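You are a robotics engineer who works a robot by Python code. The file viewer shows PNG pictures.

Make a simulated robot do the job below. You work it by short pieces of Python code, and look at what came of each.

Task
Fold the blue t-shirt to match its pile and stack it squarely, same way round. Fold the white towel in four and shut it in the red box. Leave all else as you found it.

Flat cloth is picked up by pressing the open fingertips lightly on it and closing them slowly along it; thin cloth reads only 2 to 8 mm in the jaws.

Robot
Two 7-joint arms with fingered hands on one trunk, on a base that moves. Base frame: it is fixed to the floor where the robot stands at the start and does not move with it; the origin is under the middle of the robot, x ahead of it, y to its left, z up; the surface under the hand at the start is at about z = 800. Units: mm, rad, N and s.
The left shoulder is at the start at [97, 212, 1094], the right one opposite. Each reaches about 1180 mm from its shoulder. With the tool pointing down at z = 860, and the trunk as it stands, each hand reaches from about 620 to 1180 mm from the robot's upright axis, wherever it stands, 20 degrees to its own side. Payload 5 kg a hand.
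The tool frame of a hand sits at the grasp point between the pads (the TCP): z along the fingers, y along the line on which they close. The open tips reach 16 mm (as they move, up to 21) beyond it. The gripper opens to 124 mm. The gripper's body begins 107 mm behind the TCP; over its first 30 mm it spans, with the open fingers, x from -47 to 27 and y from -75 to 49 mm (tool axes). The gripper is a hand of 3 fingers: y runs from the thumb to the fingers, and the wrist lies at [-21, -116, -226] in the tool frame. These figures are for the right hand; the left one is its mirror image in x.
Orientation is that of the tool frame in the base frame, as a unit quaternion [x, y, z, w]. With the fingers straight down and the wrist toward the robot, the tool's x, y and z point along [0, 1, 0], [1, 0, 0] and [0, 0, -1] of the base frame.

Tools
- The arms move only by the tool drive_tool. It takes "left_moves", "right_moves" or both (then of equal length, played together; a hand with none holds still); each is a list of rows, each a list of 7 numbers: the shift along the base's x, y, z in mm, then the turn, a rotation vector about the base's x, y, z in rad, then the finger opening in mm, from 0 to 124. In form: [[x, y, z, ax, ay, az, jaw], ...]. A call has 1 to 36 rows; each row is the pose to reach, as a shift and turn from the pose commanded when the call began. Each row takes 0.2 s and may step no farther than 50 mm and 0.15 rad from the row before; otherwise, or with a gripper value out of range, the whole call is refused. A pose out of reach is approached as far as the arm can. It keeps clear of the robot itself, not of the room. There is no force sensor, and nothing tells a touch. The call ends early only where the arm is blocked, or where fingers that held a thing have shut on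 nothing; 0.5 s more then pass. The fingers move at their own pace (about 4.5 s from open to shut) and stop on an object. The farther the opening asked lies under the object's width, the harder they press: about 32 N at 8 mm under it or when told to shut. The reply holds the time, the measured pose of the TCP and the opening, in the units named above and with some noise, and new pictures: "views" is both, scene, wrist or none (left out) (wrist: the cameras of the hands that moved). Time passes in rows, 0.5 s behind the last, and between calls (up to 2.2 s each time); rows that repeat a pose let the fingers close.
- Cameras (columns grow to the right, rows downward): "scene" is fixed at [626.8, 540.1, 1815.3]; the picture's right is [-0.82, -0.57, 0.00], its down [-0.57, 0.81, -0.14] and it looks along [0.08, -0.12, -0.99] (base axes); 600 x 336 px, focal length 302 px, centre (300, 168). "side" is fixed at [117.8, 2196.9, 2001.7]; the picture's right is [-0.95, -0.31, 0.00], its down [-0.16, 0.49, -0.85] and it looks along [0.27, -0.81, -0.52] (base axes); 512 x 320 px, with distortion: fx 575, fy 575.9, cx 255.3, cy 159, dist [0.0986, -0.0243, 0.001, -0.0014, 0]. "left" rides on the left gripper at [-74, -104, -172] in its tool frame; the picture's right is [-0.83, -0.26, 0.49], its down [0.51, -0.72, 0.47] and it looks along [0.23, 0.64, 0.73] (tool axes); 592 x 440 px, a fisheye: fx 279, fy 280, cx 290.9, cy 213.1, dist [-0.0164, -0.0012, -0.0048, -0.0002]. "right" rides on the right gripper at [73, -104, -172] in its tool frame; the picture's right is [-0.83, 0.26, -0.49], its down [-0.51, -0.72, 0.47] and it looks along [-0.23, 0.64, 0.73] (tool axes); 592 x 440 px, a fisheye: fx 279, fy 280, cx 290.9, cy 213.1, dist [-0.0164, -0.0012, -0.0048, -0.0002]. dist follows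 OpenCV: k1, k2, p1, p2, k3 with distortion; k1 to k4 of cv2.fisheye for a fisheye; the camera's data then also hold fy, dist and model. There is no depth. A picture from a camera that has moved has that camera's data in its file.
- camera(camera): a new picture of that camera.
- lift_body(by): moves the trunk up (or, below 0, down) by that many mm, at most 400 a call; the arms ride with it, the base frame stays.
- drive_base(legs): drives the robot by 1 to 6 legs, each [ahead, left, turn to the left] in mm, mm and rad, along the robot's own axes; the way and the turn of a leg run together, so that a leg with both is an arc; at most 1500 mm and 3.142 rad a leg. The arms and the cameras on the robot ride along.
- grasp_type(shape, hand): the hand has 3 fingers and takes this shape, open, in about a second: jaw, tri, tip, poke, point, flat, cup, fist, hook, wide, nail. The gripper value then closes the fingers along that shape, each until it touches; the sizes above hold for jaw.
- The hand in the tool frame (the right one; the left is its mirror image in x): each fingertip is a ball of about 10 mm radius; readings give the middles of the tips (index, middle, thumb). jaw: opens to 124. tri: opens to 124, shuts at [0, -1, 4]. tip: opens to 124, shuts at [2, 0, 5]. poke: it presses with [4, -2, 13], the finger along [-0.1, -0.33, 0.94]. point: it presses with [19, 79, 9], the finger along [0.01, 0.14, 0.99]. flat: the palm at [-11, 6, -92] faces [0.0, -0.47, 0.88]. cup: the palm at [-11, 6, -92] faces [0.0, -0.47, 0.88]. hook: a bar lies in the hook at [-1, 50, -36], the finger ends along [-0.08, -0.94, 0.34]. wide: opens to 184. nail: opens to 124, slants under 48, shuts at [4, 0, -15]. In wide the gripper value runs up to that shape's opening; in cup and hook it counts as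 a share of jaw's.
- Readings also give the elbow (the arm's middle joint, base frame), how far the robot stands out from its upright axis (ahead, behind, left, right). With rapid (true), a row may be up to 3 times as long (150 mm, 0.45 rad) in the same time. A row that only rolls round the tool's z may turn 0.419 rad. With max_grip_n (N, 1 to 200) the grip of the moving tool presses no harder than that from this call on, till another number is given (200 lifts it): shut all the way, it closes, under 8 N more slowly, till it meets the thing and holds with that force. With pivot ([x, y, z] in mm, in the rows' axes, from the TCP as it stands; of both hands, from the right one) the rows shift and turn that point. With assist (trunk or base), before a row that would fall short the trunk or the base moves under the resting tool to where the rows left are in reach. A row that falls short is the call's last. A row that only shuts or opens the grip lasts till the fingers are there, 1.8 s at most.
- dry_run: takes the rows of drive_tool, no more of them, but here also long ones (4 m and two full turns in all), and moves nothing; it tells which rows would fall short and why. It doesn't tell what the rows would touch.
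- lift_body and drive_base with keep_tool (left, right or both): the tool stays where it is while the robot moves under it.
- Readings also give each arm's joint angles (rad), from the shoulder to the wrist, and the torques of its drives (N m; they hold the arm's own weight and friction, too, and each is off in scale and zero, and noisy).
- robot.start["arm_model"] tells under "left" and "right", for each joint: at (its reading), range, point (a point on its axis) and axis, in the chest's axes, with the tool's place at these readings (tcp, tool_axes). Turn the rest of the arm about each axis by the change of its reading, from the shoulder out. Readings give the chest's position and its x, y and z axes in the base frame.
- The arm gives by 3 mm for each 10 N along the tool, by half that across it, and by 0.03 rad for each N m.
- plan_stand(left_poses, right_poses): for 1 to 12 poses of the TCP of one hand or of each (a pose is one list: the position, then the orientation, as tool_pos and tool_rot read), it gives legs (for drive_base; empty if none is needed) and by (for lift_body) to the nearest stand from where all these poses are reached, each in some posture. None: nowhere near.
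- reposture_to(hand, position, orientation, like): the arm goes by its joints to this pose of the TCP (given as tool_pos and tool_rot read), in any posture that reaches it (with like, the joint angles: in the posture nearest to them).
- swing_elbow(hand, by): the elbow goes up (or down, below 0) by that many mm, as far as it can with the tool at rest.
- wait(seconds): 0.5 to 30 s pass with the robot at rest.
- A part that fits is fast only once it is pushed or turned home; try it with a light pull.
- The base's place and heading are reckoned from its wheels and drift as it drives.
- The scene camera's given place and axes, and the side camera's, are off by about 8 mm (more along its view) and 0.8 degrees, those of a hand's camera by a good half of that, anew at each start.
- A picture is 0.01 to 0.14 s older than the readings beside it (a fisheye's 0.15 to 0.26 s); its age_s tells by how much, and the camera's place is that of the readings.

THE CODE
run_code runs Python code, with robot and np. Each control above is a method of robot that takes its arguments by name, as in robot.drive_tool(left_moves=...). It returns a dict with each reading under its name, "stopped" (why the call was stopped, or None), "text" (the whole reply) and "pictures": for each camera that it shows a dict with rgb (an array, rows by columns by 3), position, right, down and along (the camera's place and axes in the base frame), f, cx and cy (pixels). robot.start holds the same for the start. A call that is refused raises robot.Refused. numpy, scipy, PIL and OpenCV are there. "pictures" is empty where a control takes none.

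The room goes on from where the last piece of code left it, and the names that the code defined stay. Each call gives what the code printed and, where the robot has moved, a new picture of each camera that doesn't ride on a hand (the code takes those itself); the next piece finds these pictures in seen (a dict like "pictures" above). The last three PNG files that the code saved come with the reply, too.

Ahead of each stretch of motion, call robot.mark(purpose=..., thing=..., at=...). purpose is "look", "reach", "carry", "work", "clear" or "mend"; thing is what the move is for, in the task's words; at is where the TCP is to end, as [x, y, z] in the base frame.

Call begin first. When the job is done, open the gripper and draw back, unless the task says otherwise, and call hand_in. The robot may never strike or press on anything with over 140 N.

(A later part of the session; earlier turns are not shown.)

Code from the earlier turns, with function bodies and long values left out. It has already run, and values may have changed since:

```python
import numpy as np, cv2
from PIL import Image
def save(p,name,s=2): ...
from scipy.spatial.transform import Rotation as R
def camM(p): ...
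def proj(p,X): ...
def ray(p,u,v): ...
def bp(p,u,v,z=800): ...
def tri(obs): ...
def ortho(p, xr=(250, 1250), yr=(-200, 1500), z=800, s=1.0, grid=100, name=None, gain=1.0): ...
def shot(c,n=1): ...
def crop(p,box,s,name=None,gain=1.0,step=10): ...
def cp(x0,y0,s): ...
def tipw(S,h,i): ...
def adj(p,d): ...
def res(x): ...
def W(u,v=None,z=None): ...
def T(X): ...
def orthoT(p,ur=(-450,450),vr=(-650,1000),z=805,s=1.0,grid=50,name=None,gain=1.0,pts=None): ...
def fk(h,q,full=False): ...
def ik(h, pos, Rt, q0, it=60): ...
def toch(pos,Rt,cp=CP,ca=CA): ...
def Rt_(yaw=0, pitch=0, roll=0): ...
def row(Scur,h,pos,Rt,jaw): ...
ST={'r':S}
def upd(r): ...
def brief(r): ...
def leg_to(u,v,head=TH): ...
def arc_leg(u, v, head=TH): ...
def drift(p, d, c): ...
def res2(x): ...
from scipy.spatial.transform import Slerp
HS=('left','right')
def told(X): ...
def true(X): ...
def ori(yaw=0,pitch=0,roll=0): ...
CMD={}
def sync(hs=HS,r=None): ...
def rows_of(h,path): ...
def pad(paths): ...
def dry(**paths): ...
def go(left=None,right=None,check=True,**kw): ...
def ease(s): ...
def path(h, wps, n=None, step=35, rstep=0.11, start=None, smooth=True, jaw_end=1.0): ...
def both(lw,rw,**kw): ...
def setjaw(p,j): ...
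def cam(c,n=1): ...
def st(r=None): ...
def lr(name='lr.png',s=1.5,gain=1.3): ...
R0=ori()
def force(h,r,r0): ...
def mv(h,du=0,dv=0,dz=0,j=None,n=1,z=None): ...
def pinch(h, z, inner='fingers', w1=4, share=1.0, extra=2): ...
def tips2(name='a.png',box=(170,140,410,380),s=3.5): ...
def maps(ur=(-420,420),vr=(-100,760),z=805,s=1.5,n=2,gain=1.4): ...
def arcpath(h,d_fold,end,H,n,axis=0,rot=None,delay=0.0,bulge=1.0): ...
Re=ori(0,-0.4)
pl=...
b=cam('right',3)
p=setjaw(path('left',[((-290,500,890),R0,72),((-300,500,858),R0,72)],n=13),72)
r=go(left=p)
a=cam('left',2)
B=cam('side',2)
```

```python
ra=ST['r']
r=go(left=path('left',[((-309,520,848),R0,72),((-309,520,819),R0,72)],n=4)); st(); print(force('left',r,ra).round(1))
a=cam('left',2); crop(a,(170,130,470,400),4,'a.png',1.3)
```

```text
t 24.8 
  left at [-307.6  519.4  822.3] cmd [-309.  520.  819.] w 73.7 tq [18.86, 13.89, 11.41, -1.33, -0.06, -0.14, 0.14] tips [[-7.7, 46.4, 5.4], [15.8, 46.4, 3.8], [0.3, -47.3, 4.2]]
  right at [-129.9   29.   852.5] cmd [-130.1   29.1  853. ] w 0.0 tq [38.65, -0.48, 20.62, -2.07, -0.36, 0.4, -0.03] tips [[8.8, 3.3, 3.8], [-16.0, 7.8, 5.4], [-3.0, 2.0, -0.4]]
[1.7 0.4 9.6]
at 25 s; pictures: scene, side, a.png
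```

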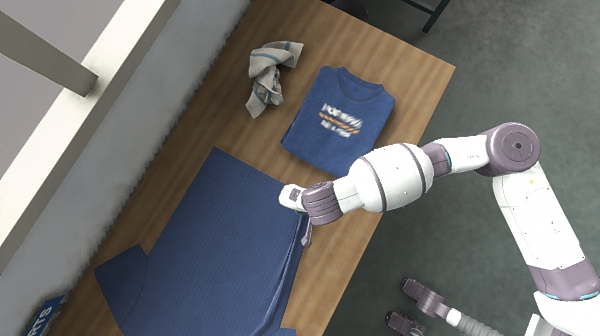

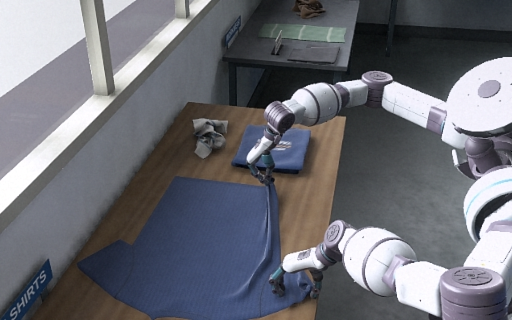

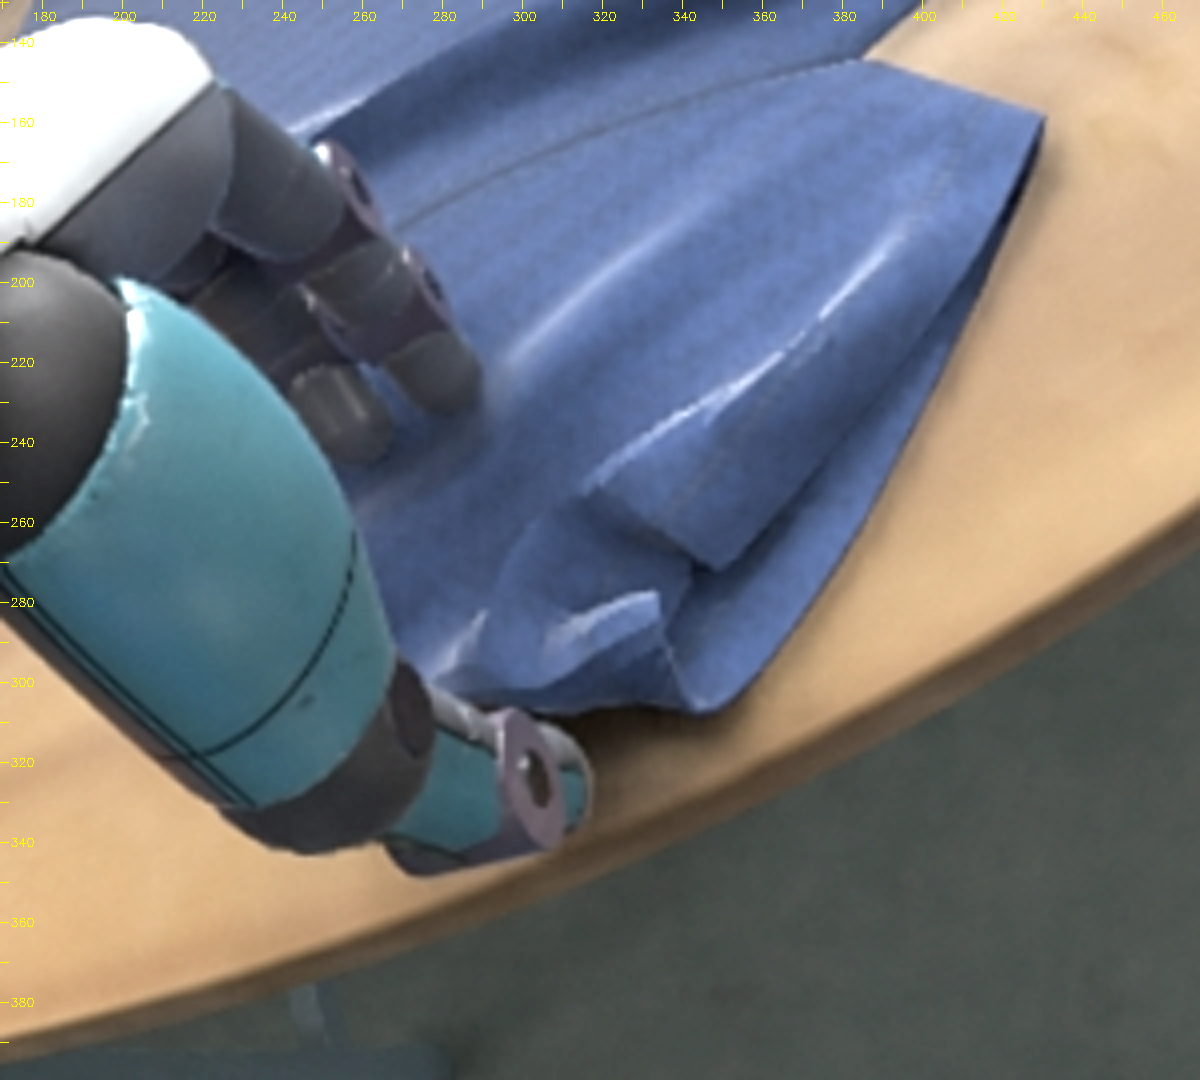

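```python
Rp=ori(0,0.05)
p0=CMD['left'][0]
pp=[(np.array([-309,520,818.0]),Rp,72)]
for k in range(1,10):
    w=72-5*k; pp.append((np.array([-309+0.3*(72-w),520,818.0]),Rp,w))
r=go(left=pp,check=False); st(); print(force('left',r,ra).round(1))
a=cam('left',2); crop(a,(170,130,470,400),4,'a.png',1.3)
B=cam('side',2);crop(B,(240,230,335,320),10,'c.png',1.4)
```

```text
t 27.3 
  left at [-294.3  519.7  819.9] cmd [-295.5  520.   818. ] w 22.0 tq [20.72, 13.25, 14.16, -2.18, -0.76, -0.19, 0.04] tips [[-8.0, 14.0, 1.5], [14.4, 16.8, 2.0], [-0.4, -6.3, -1.0]]
  right at [-129.8   28.8  852.5] cmd [-130.1   29.1  853. ] w 0.0 tq [39.11, -0.43, 20.3, -1.72, -0.41, 0.39, -0.04] tips [[8.8, 3.3, 3.8], [-16.0, 7.8, 5.4], [-3.0, 2.0, -0.4]]
[ 1.2 -0.7  5.1]
at 28 s; pictures: scene, side, a.png, c.png
```

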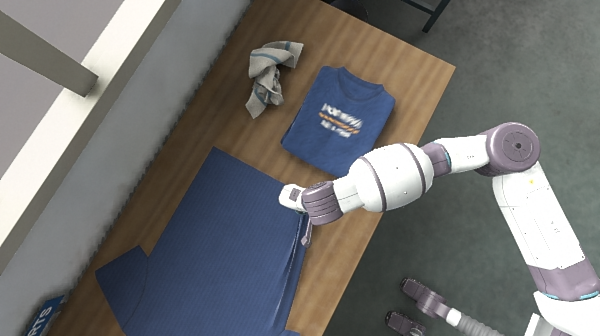

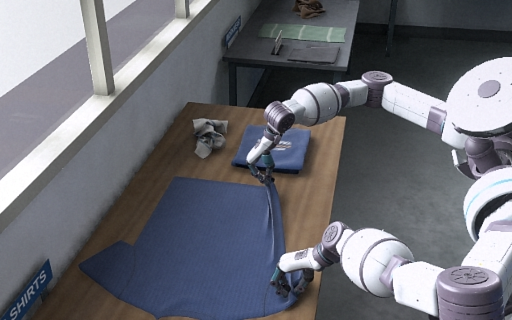

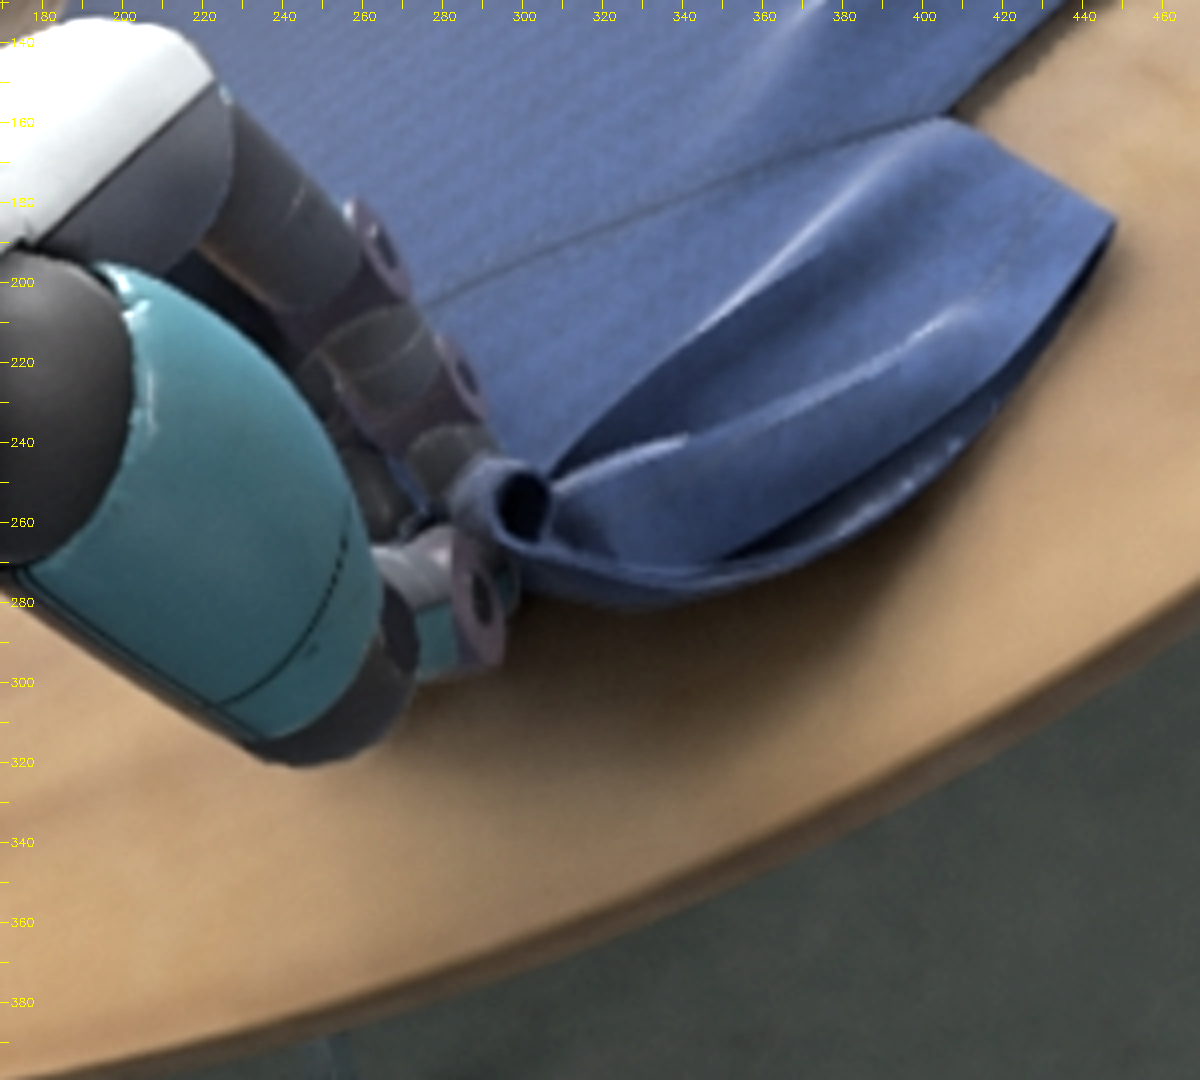

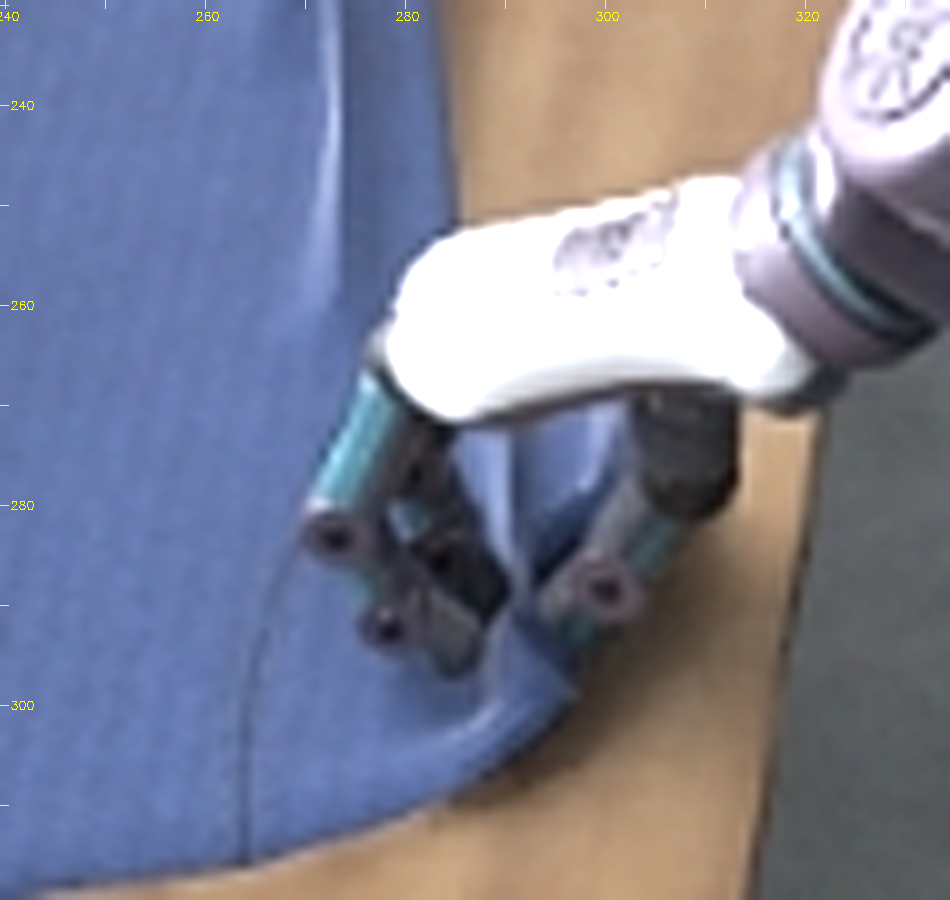

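```python
r=go(left=[(np.array([-295,520,818.5]),Rp,0)]*4,check=False); st()
a=cam('left',1); i1=crop(a,(190,170,420,380),3.5,None,1.3)
robot.mark(purpose='work',thing='blue t-shirt',at=W(-10,520,842).tolist())
r=go(left=[(np.array(p,float),Rp,0) for p in [(-293,520,826),(-288,520,838),(-280,520,853),(-270,520,868)]],check=False); st()
a=cam('left',1); i2=crop(a,(190,170,420,380),3.5,None,1.3); Image.fromarray(np.hstack([i1,i2])).save('a.png')
B=cam('side',2);crop(B,(220,210,335,320),9,'c.png',1.4)
```

```text
t 29.9 
  left at [-293.6  519.7  821.3] cmd [-295.   520.   818.5] w 6.8 tq [18.62, 12.57, 10.9, -0.36, -0.46, -0.12, 0.05] tips [[-6.9, 13.0, 3.6], [15.2, 10.7, 2.5], [0.8, -7.3, 1.1]]
  right at [-129.9   29.3  852.6] cmd [-130.1   29.1  853. ] w 0.0 tq [38.79, -0.51, 20.28, -2.2, -0.39, 0.3, 0.01] tips [[8.8, 3.3, 3.8], [-16.0, 7.8, 5.4], [-3.0, 2.0, -0.4]]
t 31.3 
  left at [-269.   519.9  867.2] cmd [-270.  520.  868.] w 2.7 tq [23.79, 13.98, 18.05, -3.4, -1.17, 0.32, 0.19] tips [[-3.9, 10.8, 4.4], [15.7, 10.9, 3.0], [3.8, -6.7, 1.1]]
  right at [-129.4   28.9  852. ] cmd [-130.1   29.1  853. ] w 0.0 tq [39.18, -0.39, 20.35, -1.31, -0.32, 0.42, 0.0] tips [[8.8, 3.3, 3.8], [-16.0, 7.8, 5.4], [-3.0, 2.0, -0.4]]
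at 31 s; pictures: scene, side, a.png, c.png
```

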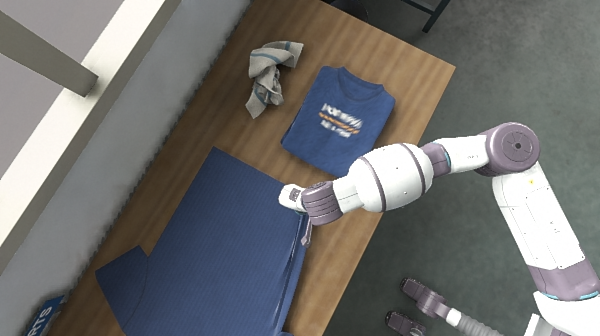

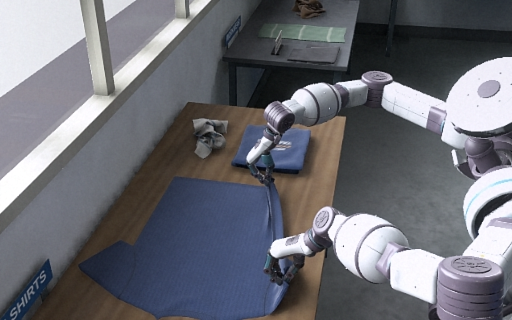

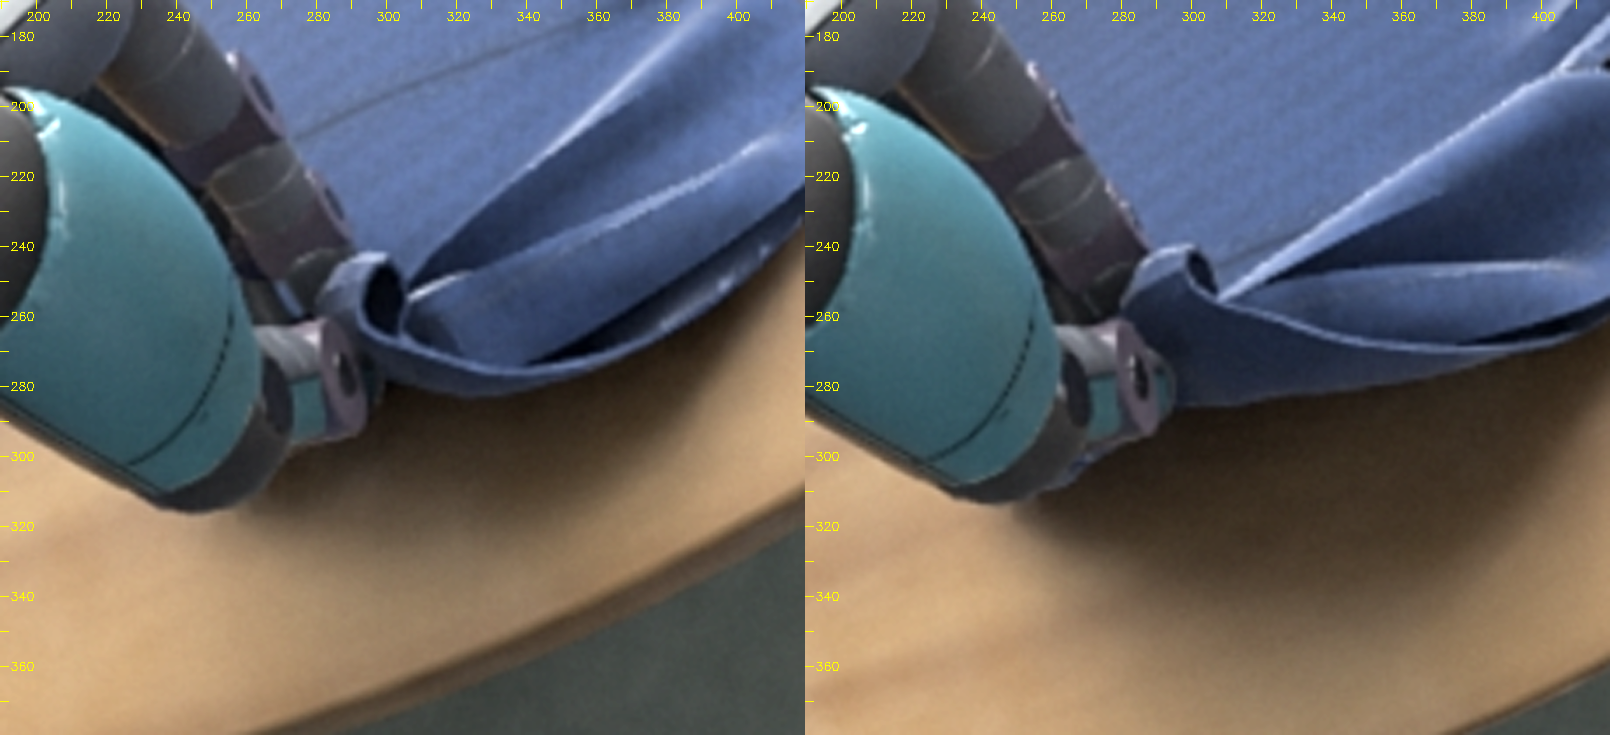

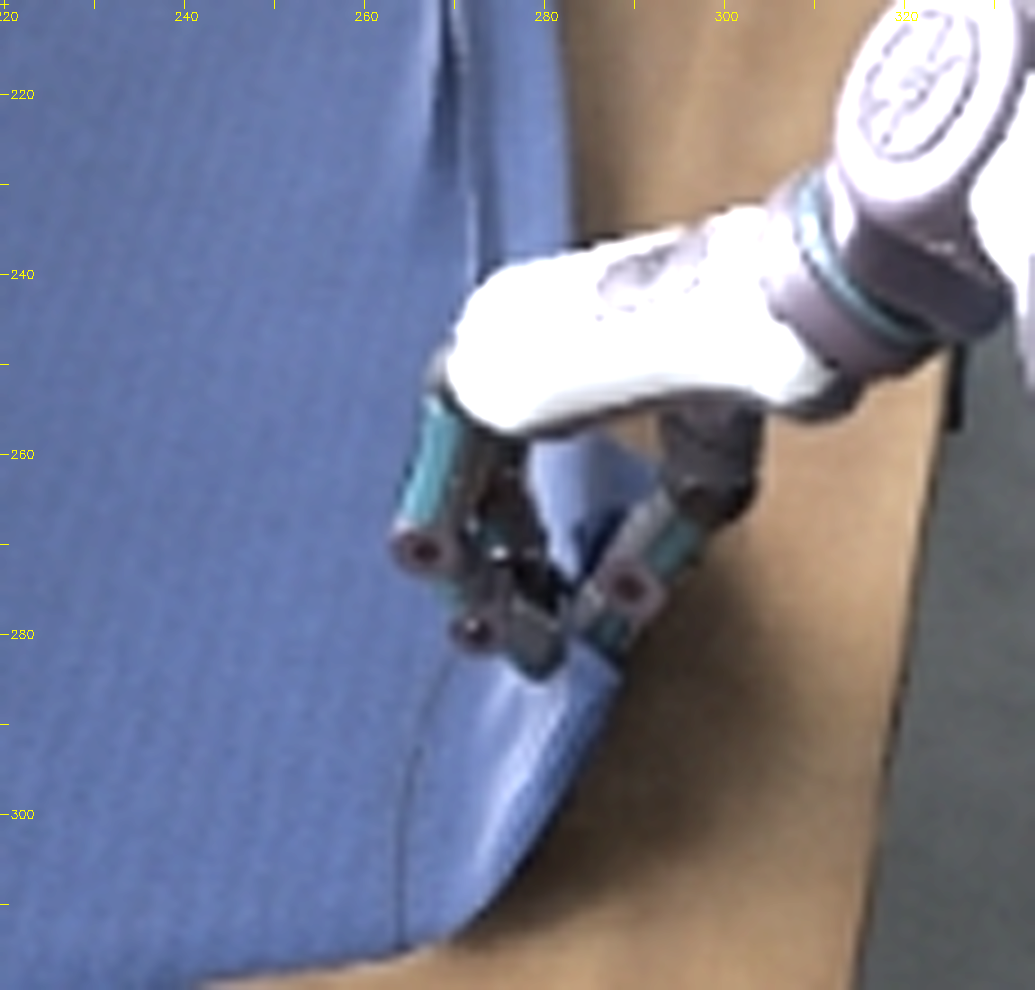

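```python
Re=ori(0,-0.35)
pl=both([((-225,520,915),ori(0,-0.05),0),((-165,520,935),ori(0,-0.15),0),((-95,520,900),ori(0,-0.3),0),((-45,520,858),Re,0)],
        [((-122,26,862),Re,0),((-98,24,848),Re,0)],step=25)
robot.mark(purpose='work',thing='blue t-shirt',at=W(-45,520,858).tolist())
r=go(**pl); st(); print(r['left_joint angles'])
A,B=maps(); a,b=lr()
```

```text
t 34.9 
  left at [-44.7 519.7 857.2] cmd [-45. 520. 858.] w 2.7 tq [44.18, 4.34, 16.76, -6.26, -0.35, 0.42, 0.16] tips [[-3.9, 10.8, 4.4], [15.7, 10.9, 3.0], [4.4, -7.0, 1.8]]
  right at [-98.2  24.1 847.7] cmd [-98.  24. 848.] w 0.0 tq [40.68, 0.25, 20.0, -1.38, -0.43, 0.45, 0.01] tips [[8.8, 3.3, 3.8], [-16.0, 7.8, 5.4], [-3.0, 2.0, -0.4]]
[-0.6, 2.487, 0.984, 1.293, 1.787, -1.045, 0.543]
at 35 s; pictures: scene, side, m1.png, m2.png, lr.png
```

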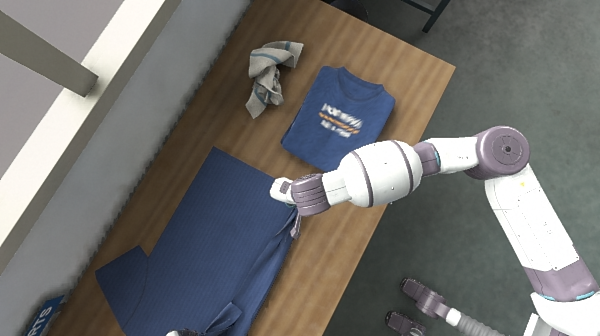

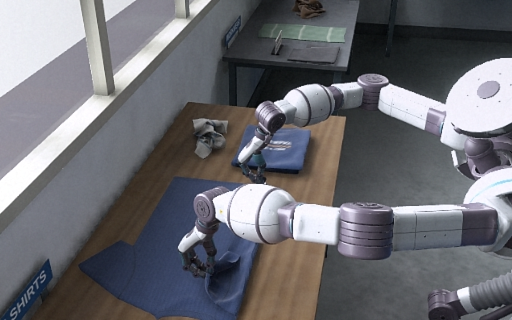

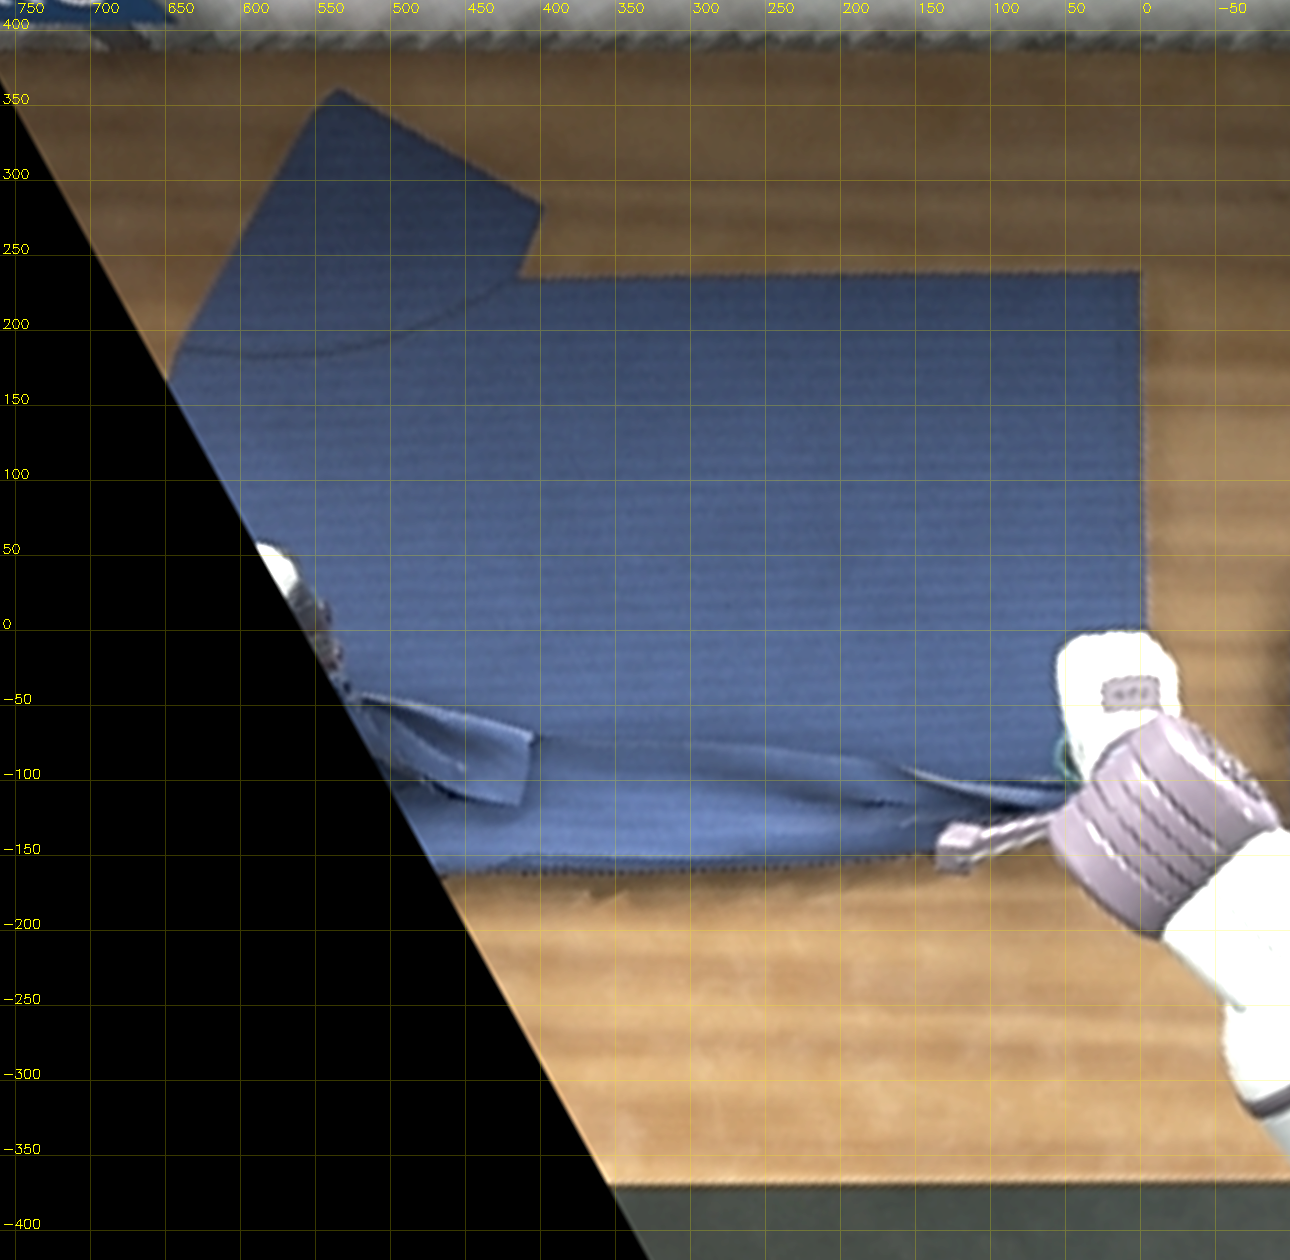

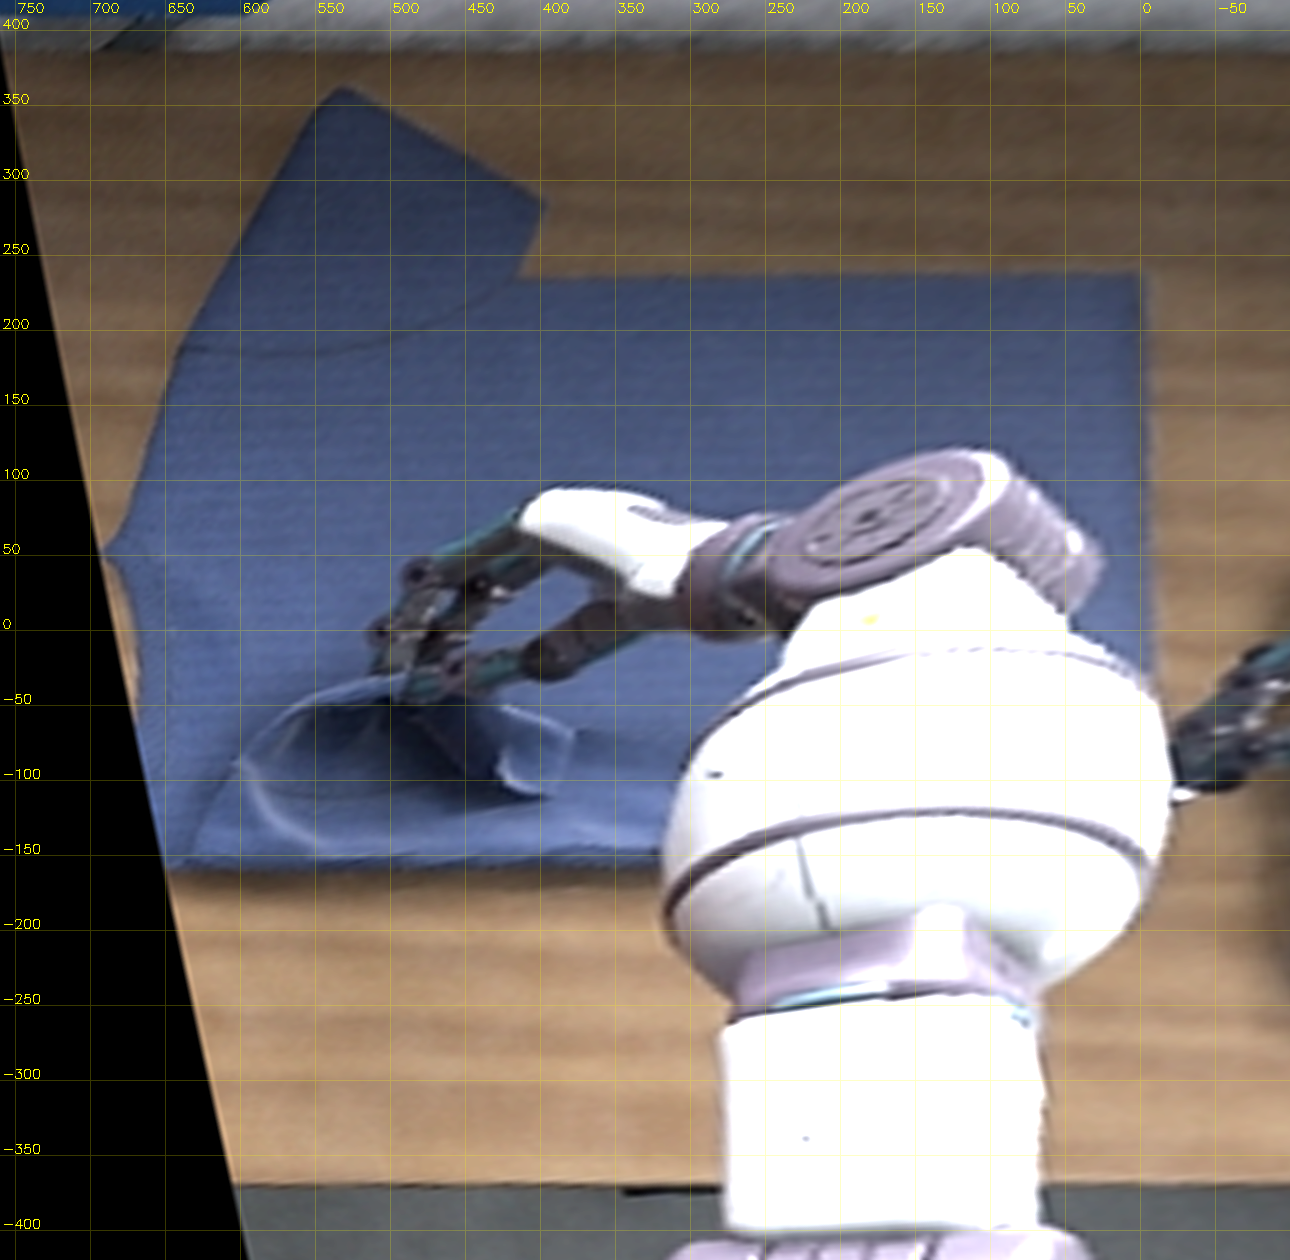

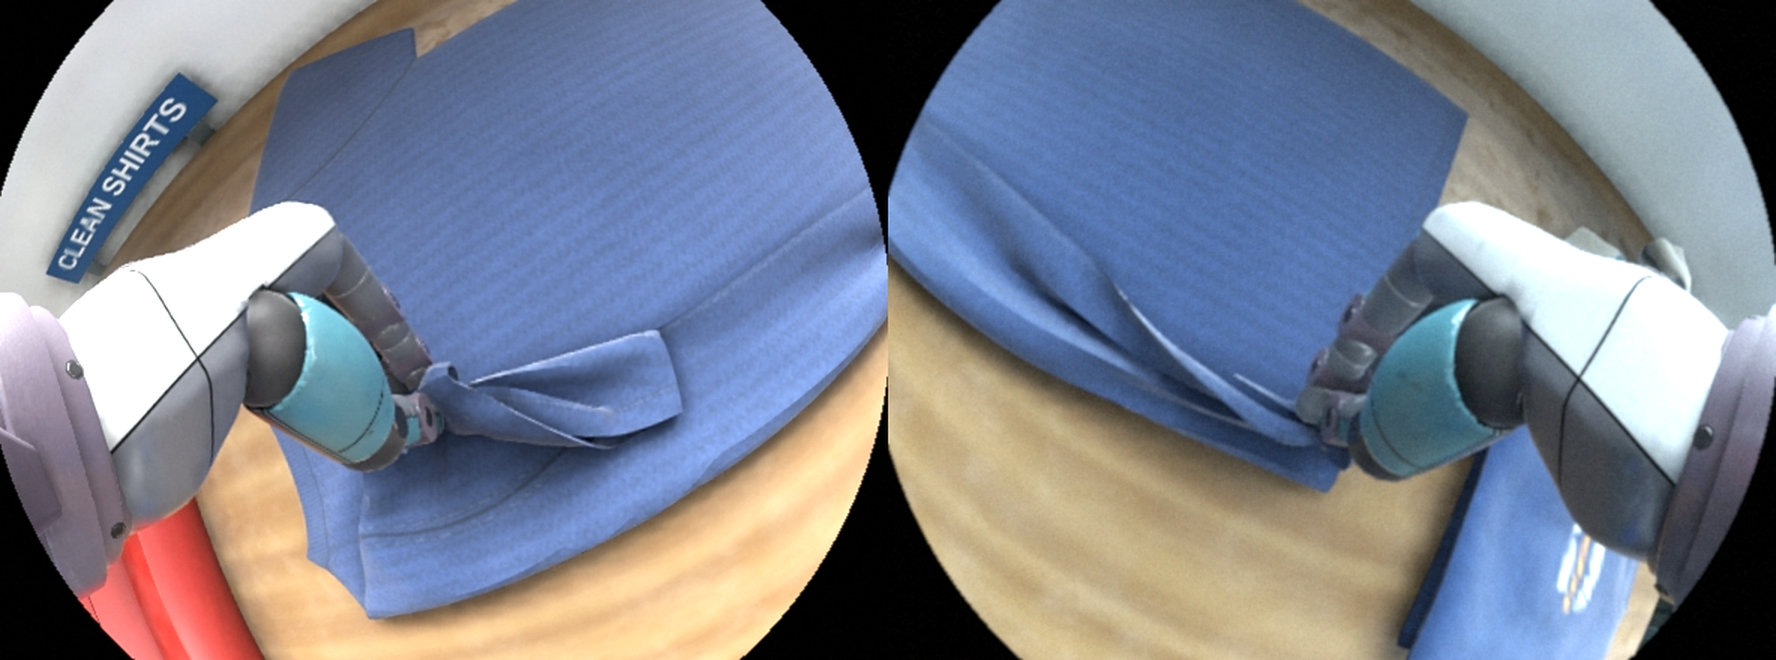

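```python
pl=both([((-24,520,841),Re,0)],[((-97,24,833),Re,0)],n=3)
for h in HS:
    q=pl[h][-1]; pl[h]+=[(q[0],q[1],30)]*1
r=go(**pl,check=False); st()
pl=both([((15,520,839),ori(0,-0.2),50),((95,520,839),R0,60),((125,520,885),R0,60)],
        [((-70,24,829),ori(0,-0.2),50),((-15,24,828),R0,60),((20,24,880),R0,60)],step=20)
pl={h:setjaw(p,60) for h,p in pl.items()}
robot.mark(purpose='clear',thing='blue t-shirt',at=W(125,520,885).tolist())
r=go(**pl); st()
A,B=maps(); a,b=lr()
```

```text
t 37.6 
  left at [-22.8 519.9 840.3] cmd [-24. 520. 841.] w 29.3 tq [45.31, 3.53, 15.1, -7.62, -0.21, 0.63, 0.12] tips [[-8.7, 24.9, 4.9], [15.1, 24.8, 5.5], [-0.1, -26.2, 3.7]]
  right at [-96.4  24.1 832.9] cmd [-97.  24. 833.] w 28.1 tq [41.02, 0.27, 20.25, -1.33, -0.27, 0.41, -0.06] tips [[8.1, 23.9, 5.6], [-16.3, 25.3, 3.6], [-0.4, -26.2, 3.7]]
DRY: ['left hand would fall short: row 9, 10, 11 (row 9: joint 2 at its end (1 is at the shoulder); short by 16.0 mm and 0.0 rad; another posture of the arm reaches the last pose; with assist the robot looks for a place from which the rows are in reach)']
Traceback (most recent call last):
  File "code25", line 10, in <module>
    r=go(**pl); st()
  File "code13", line 31, in go
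    if check and not dry(**paths): raise RuntimeError('dry run failed')
                                   ^^^^^^^^^^^^^^^^^^^^^^^^^^^^^^^^^^^^
RuntimeError: dry run failed
at 38 s; pictures: scene, side
```

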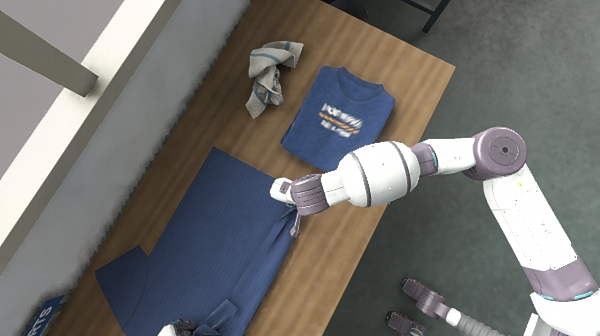

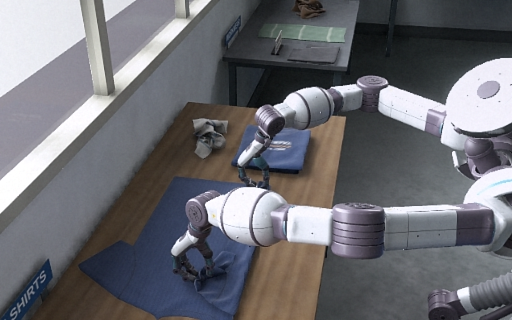

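```python
a,b=tips2(box=(170,140,470,400),s=3)
pl=both([((10,520,839),ori(0,-0.1),50),((85,520,842),ori(0,0.2),60),((110,520,890),ori(0,0.3),60)],
        [((-70,24,829),ori(0,-0.15),50),((-15,24,829),ori(0,0.1),60),((20,24,885),ori(0,0.1),60)],step=20)
pl={h:setjaw(p,50) for h,p in pl.items()}
print(dry(**pl))
```

```text
True
at 38 s; pictures: scene, side, a.png
```

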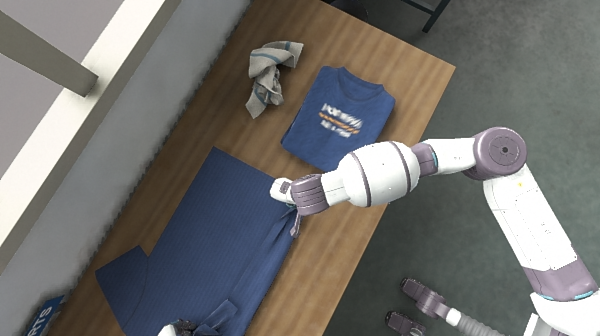

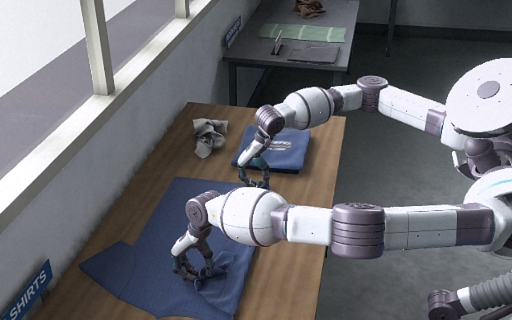

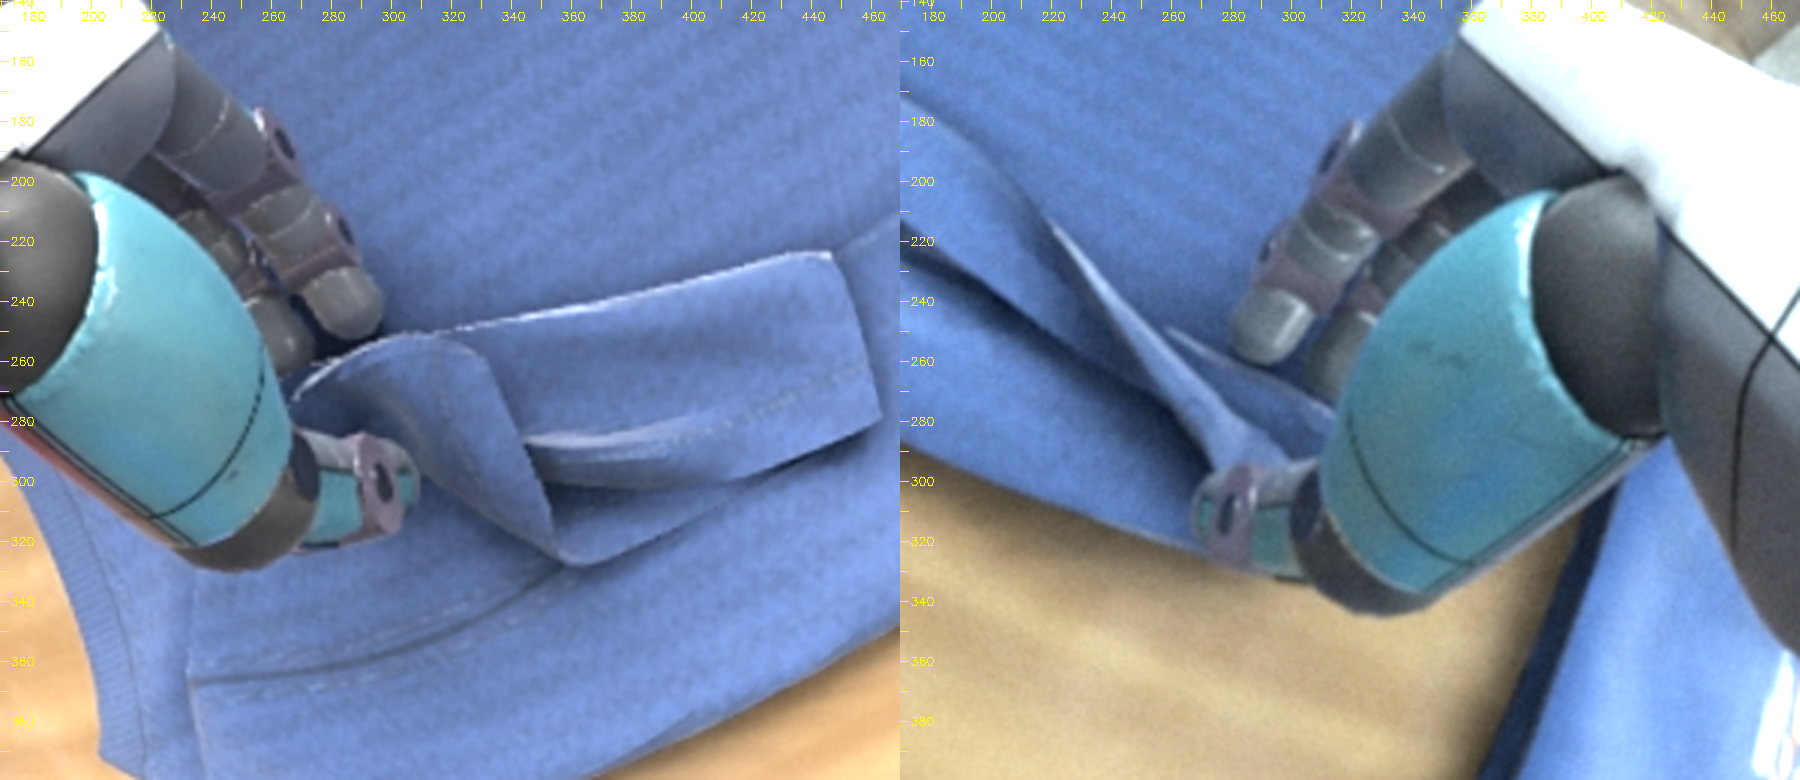

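```python
pl=both([((12,503,838),ori(0,-0.1),50),((85,490,842),ori(0,0.2),60),((112,490,890),ori(0,0.3),60)],
        [((-70,26,829),ori(0,-0.15),50),((-15,28,829),ori(0,0.1),60),((20,28,885),ori(0,0.1),60)],step=20)
pl={h:setjaw(p,50) for h,p in pl.items()}
robot.mark(purpose='clear',thing='blue t-shirt',at=W(112,490,890).tolist())
r=go(**pl); st()
A,B=maps(); a,b=lr()
```

```text
t 40.2 
  left at [113.  490.  889.3] cmd [112. 490. 890.] w 48.6 tq [45.85, 2.81, 17.01, -6.03, -0.67, 0.8, 0.26] tips [[-8.9, 33.5, 5.3], [15.6, 34.5, 4.9], [-0.6, -35.9, 3.7]]
  right at [ 19.9  27.4 885.7] cmd [ 20.  28. 885.] w 46.7 tq [41.78, 0.18, 20.36, -1.18, -0.88, 0.89, 0.07] tips [[7.1, 34.1, 4.6], [-16.2, 35.5, 5.3], [-0.2, -36.2, 4.0]]
at 40 s; pictures: scene, side, m1.png, m2.png, lr.png
```

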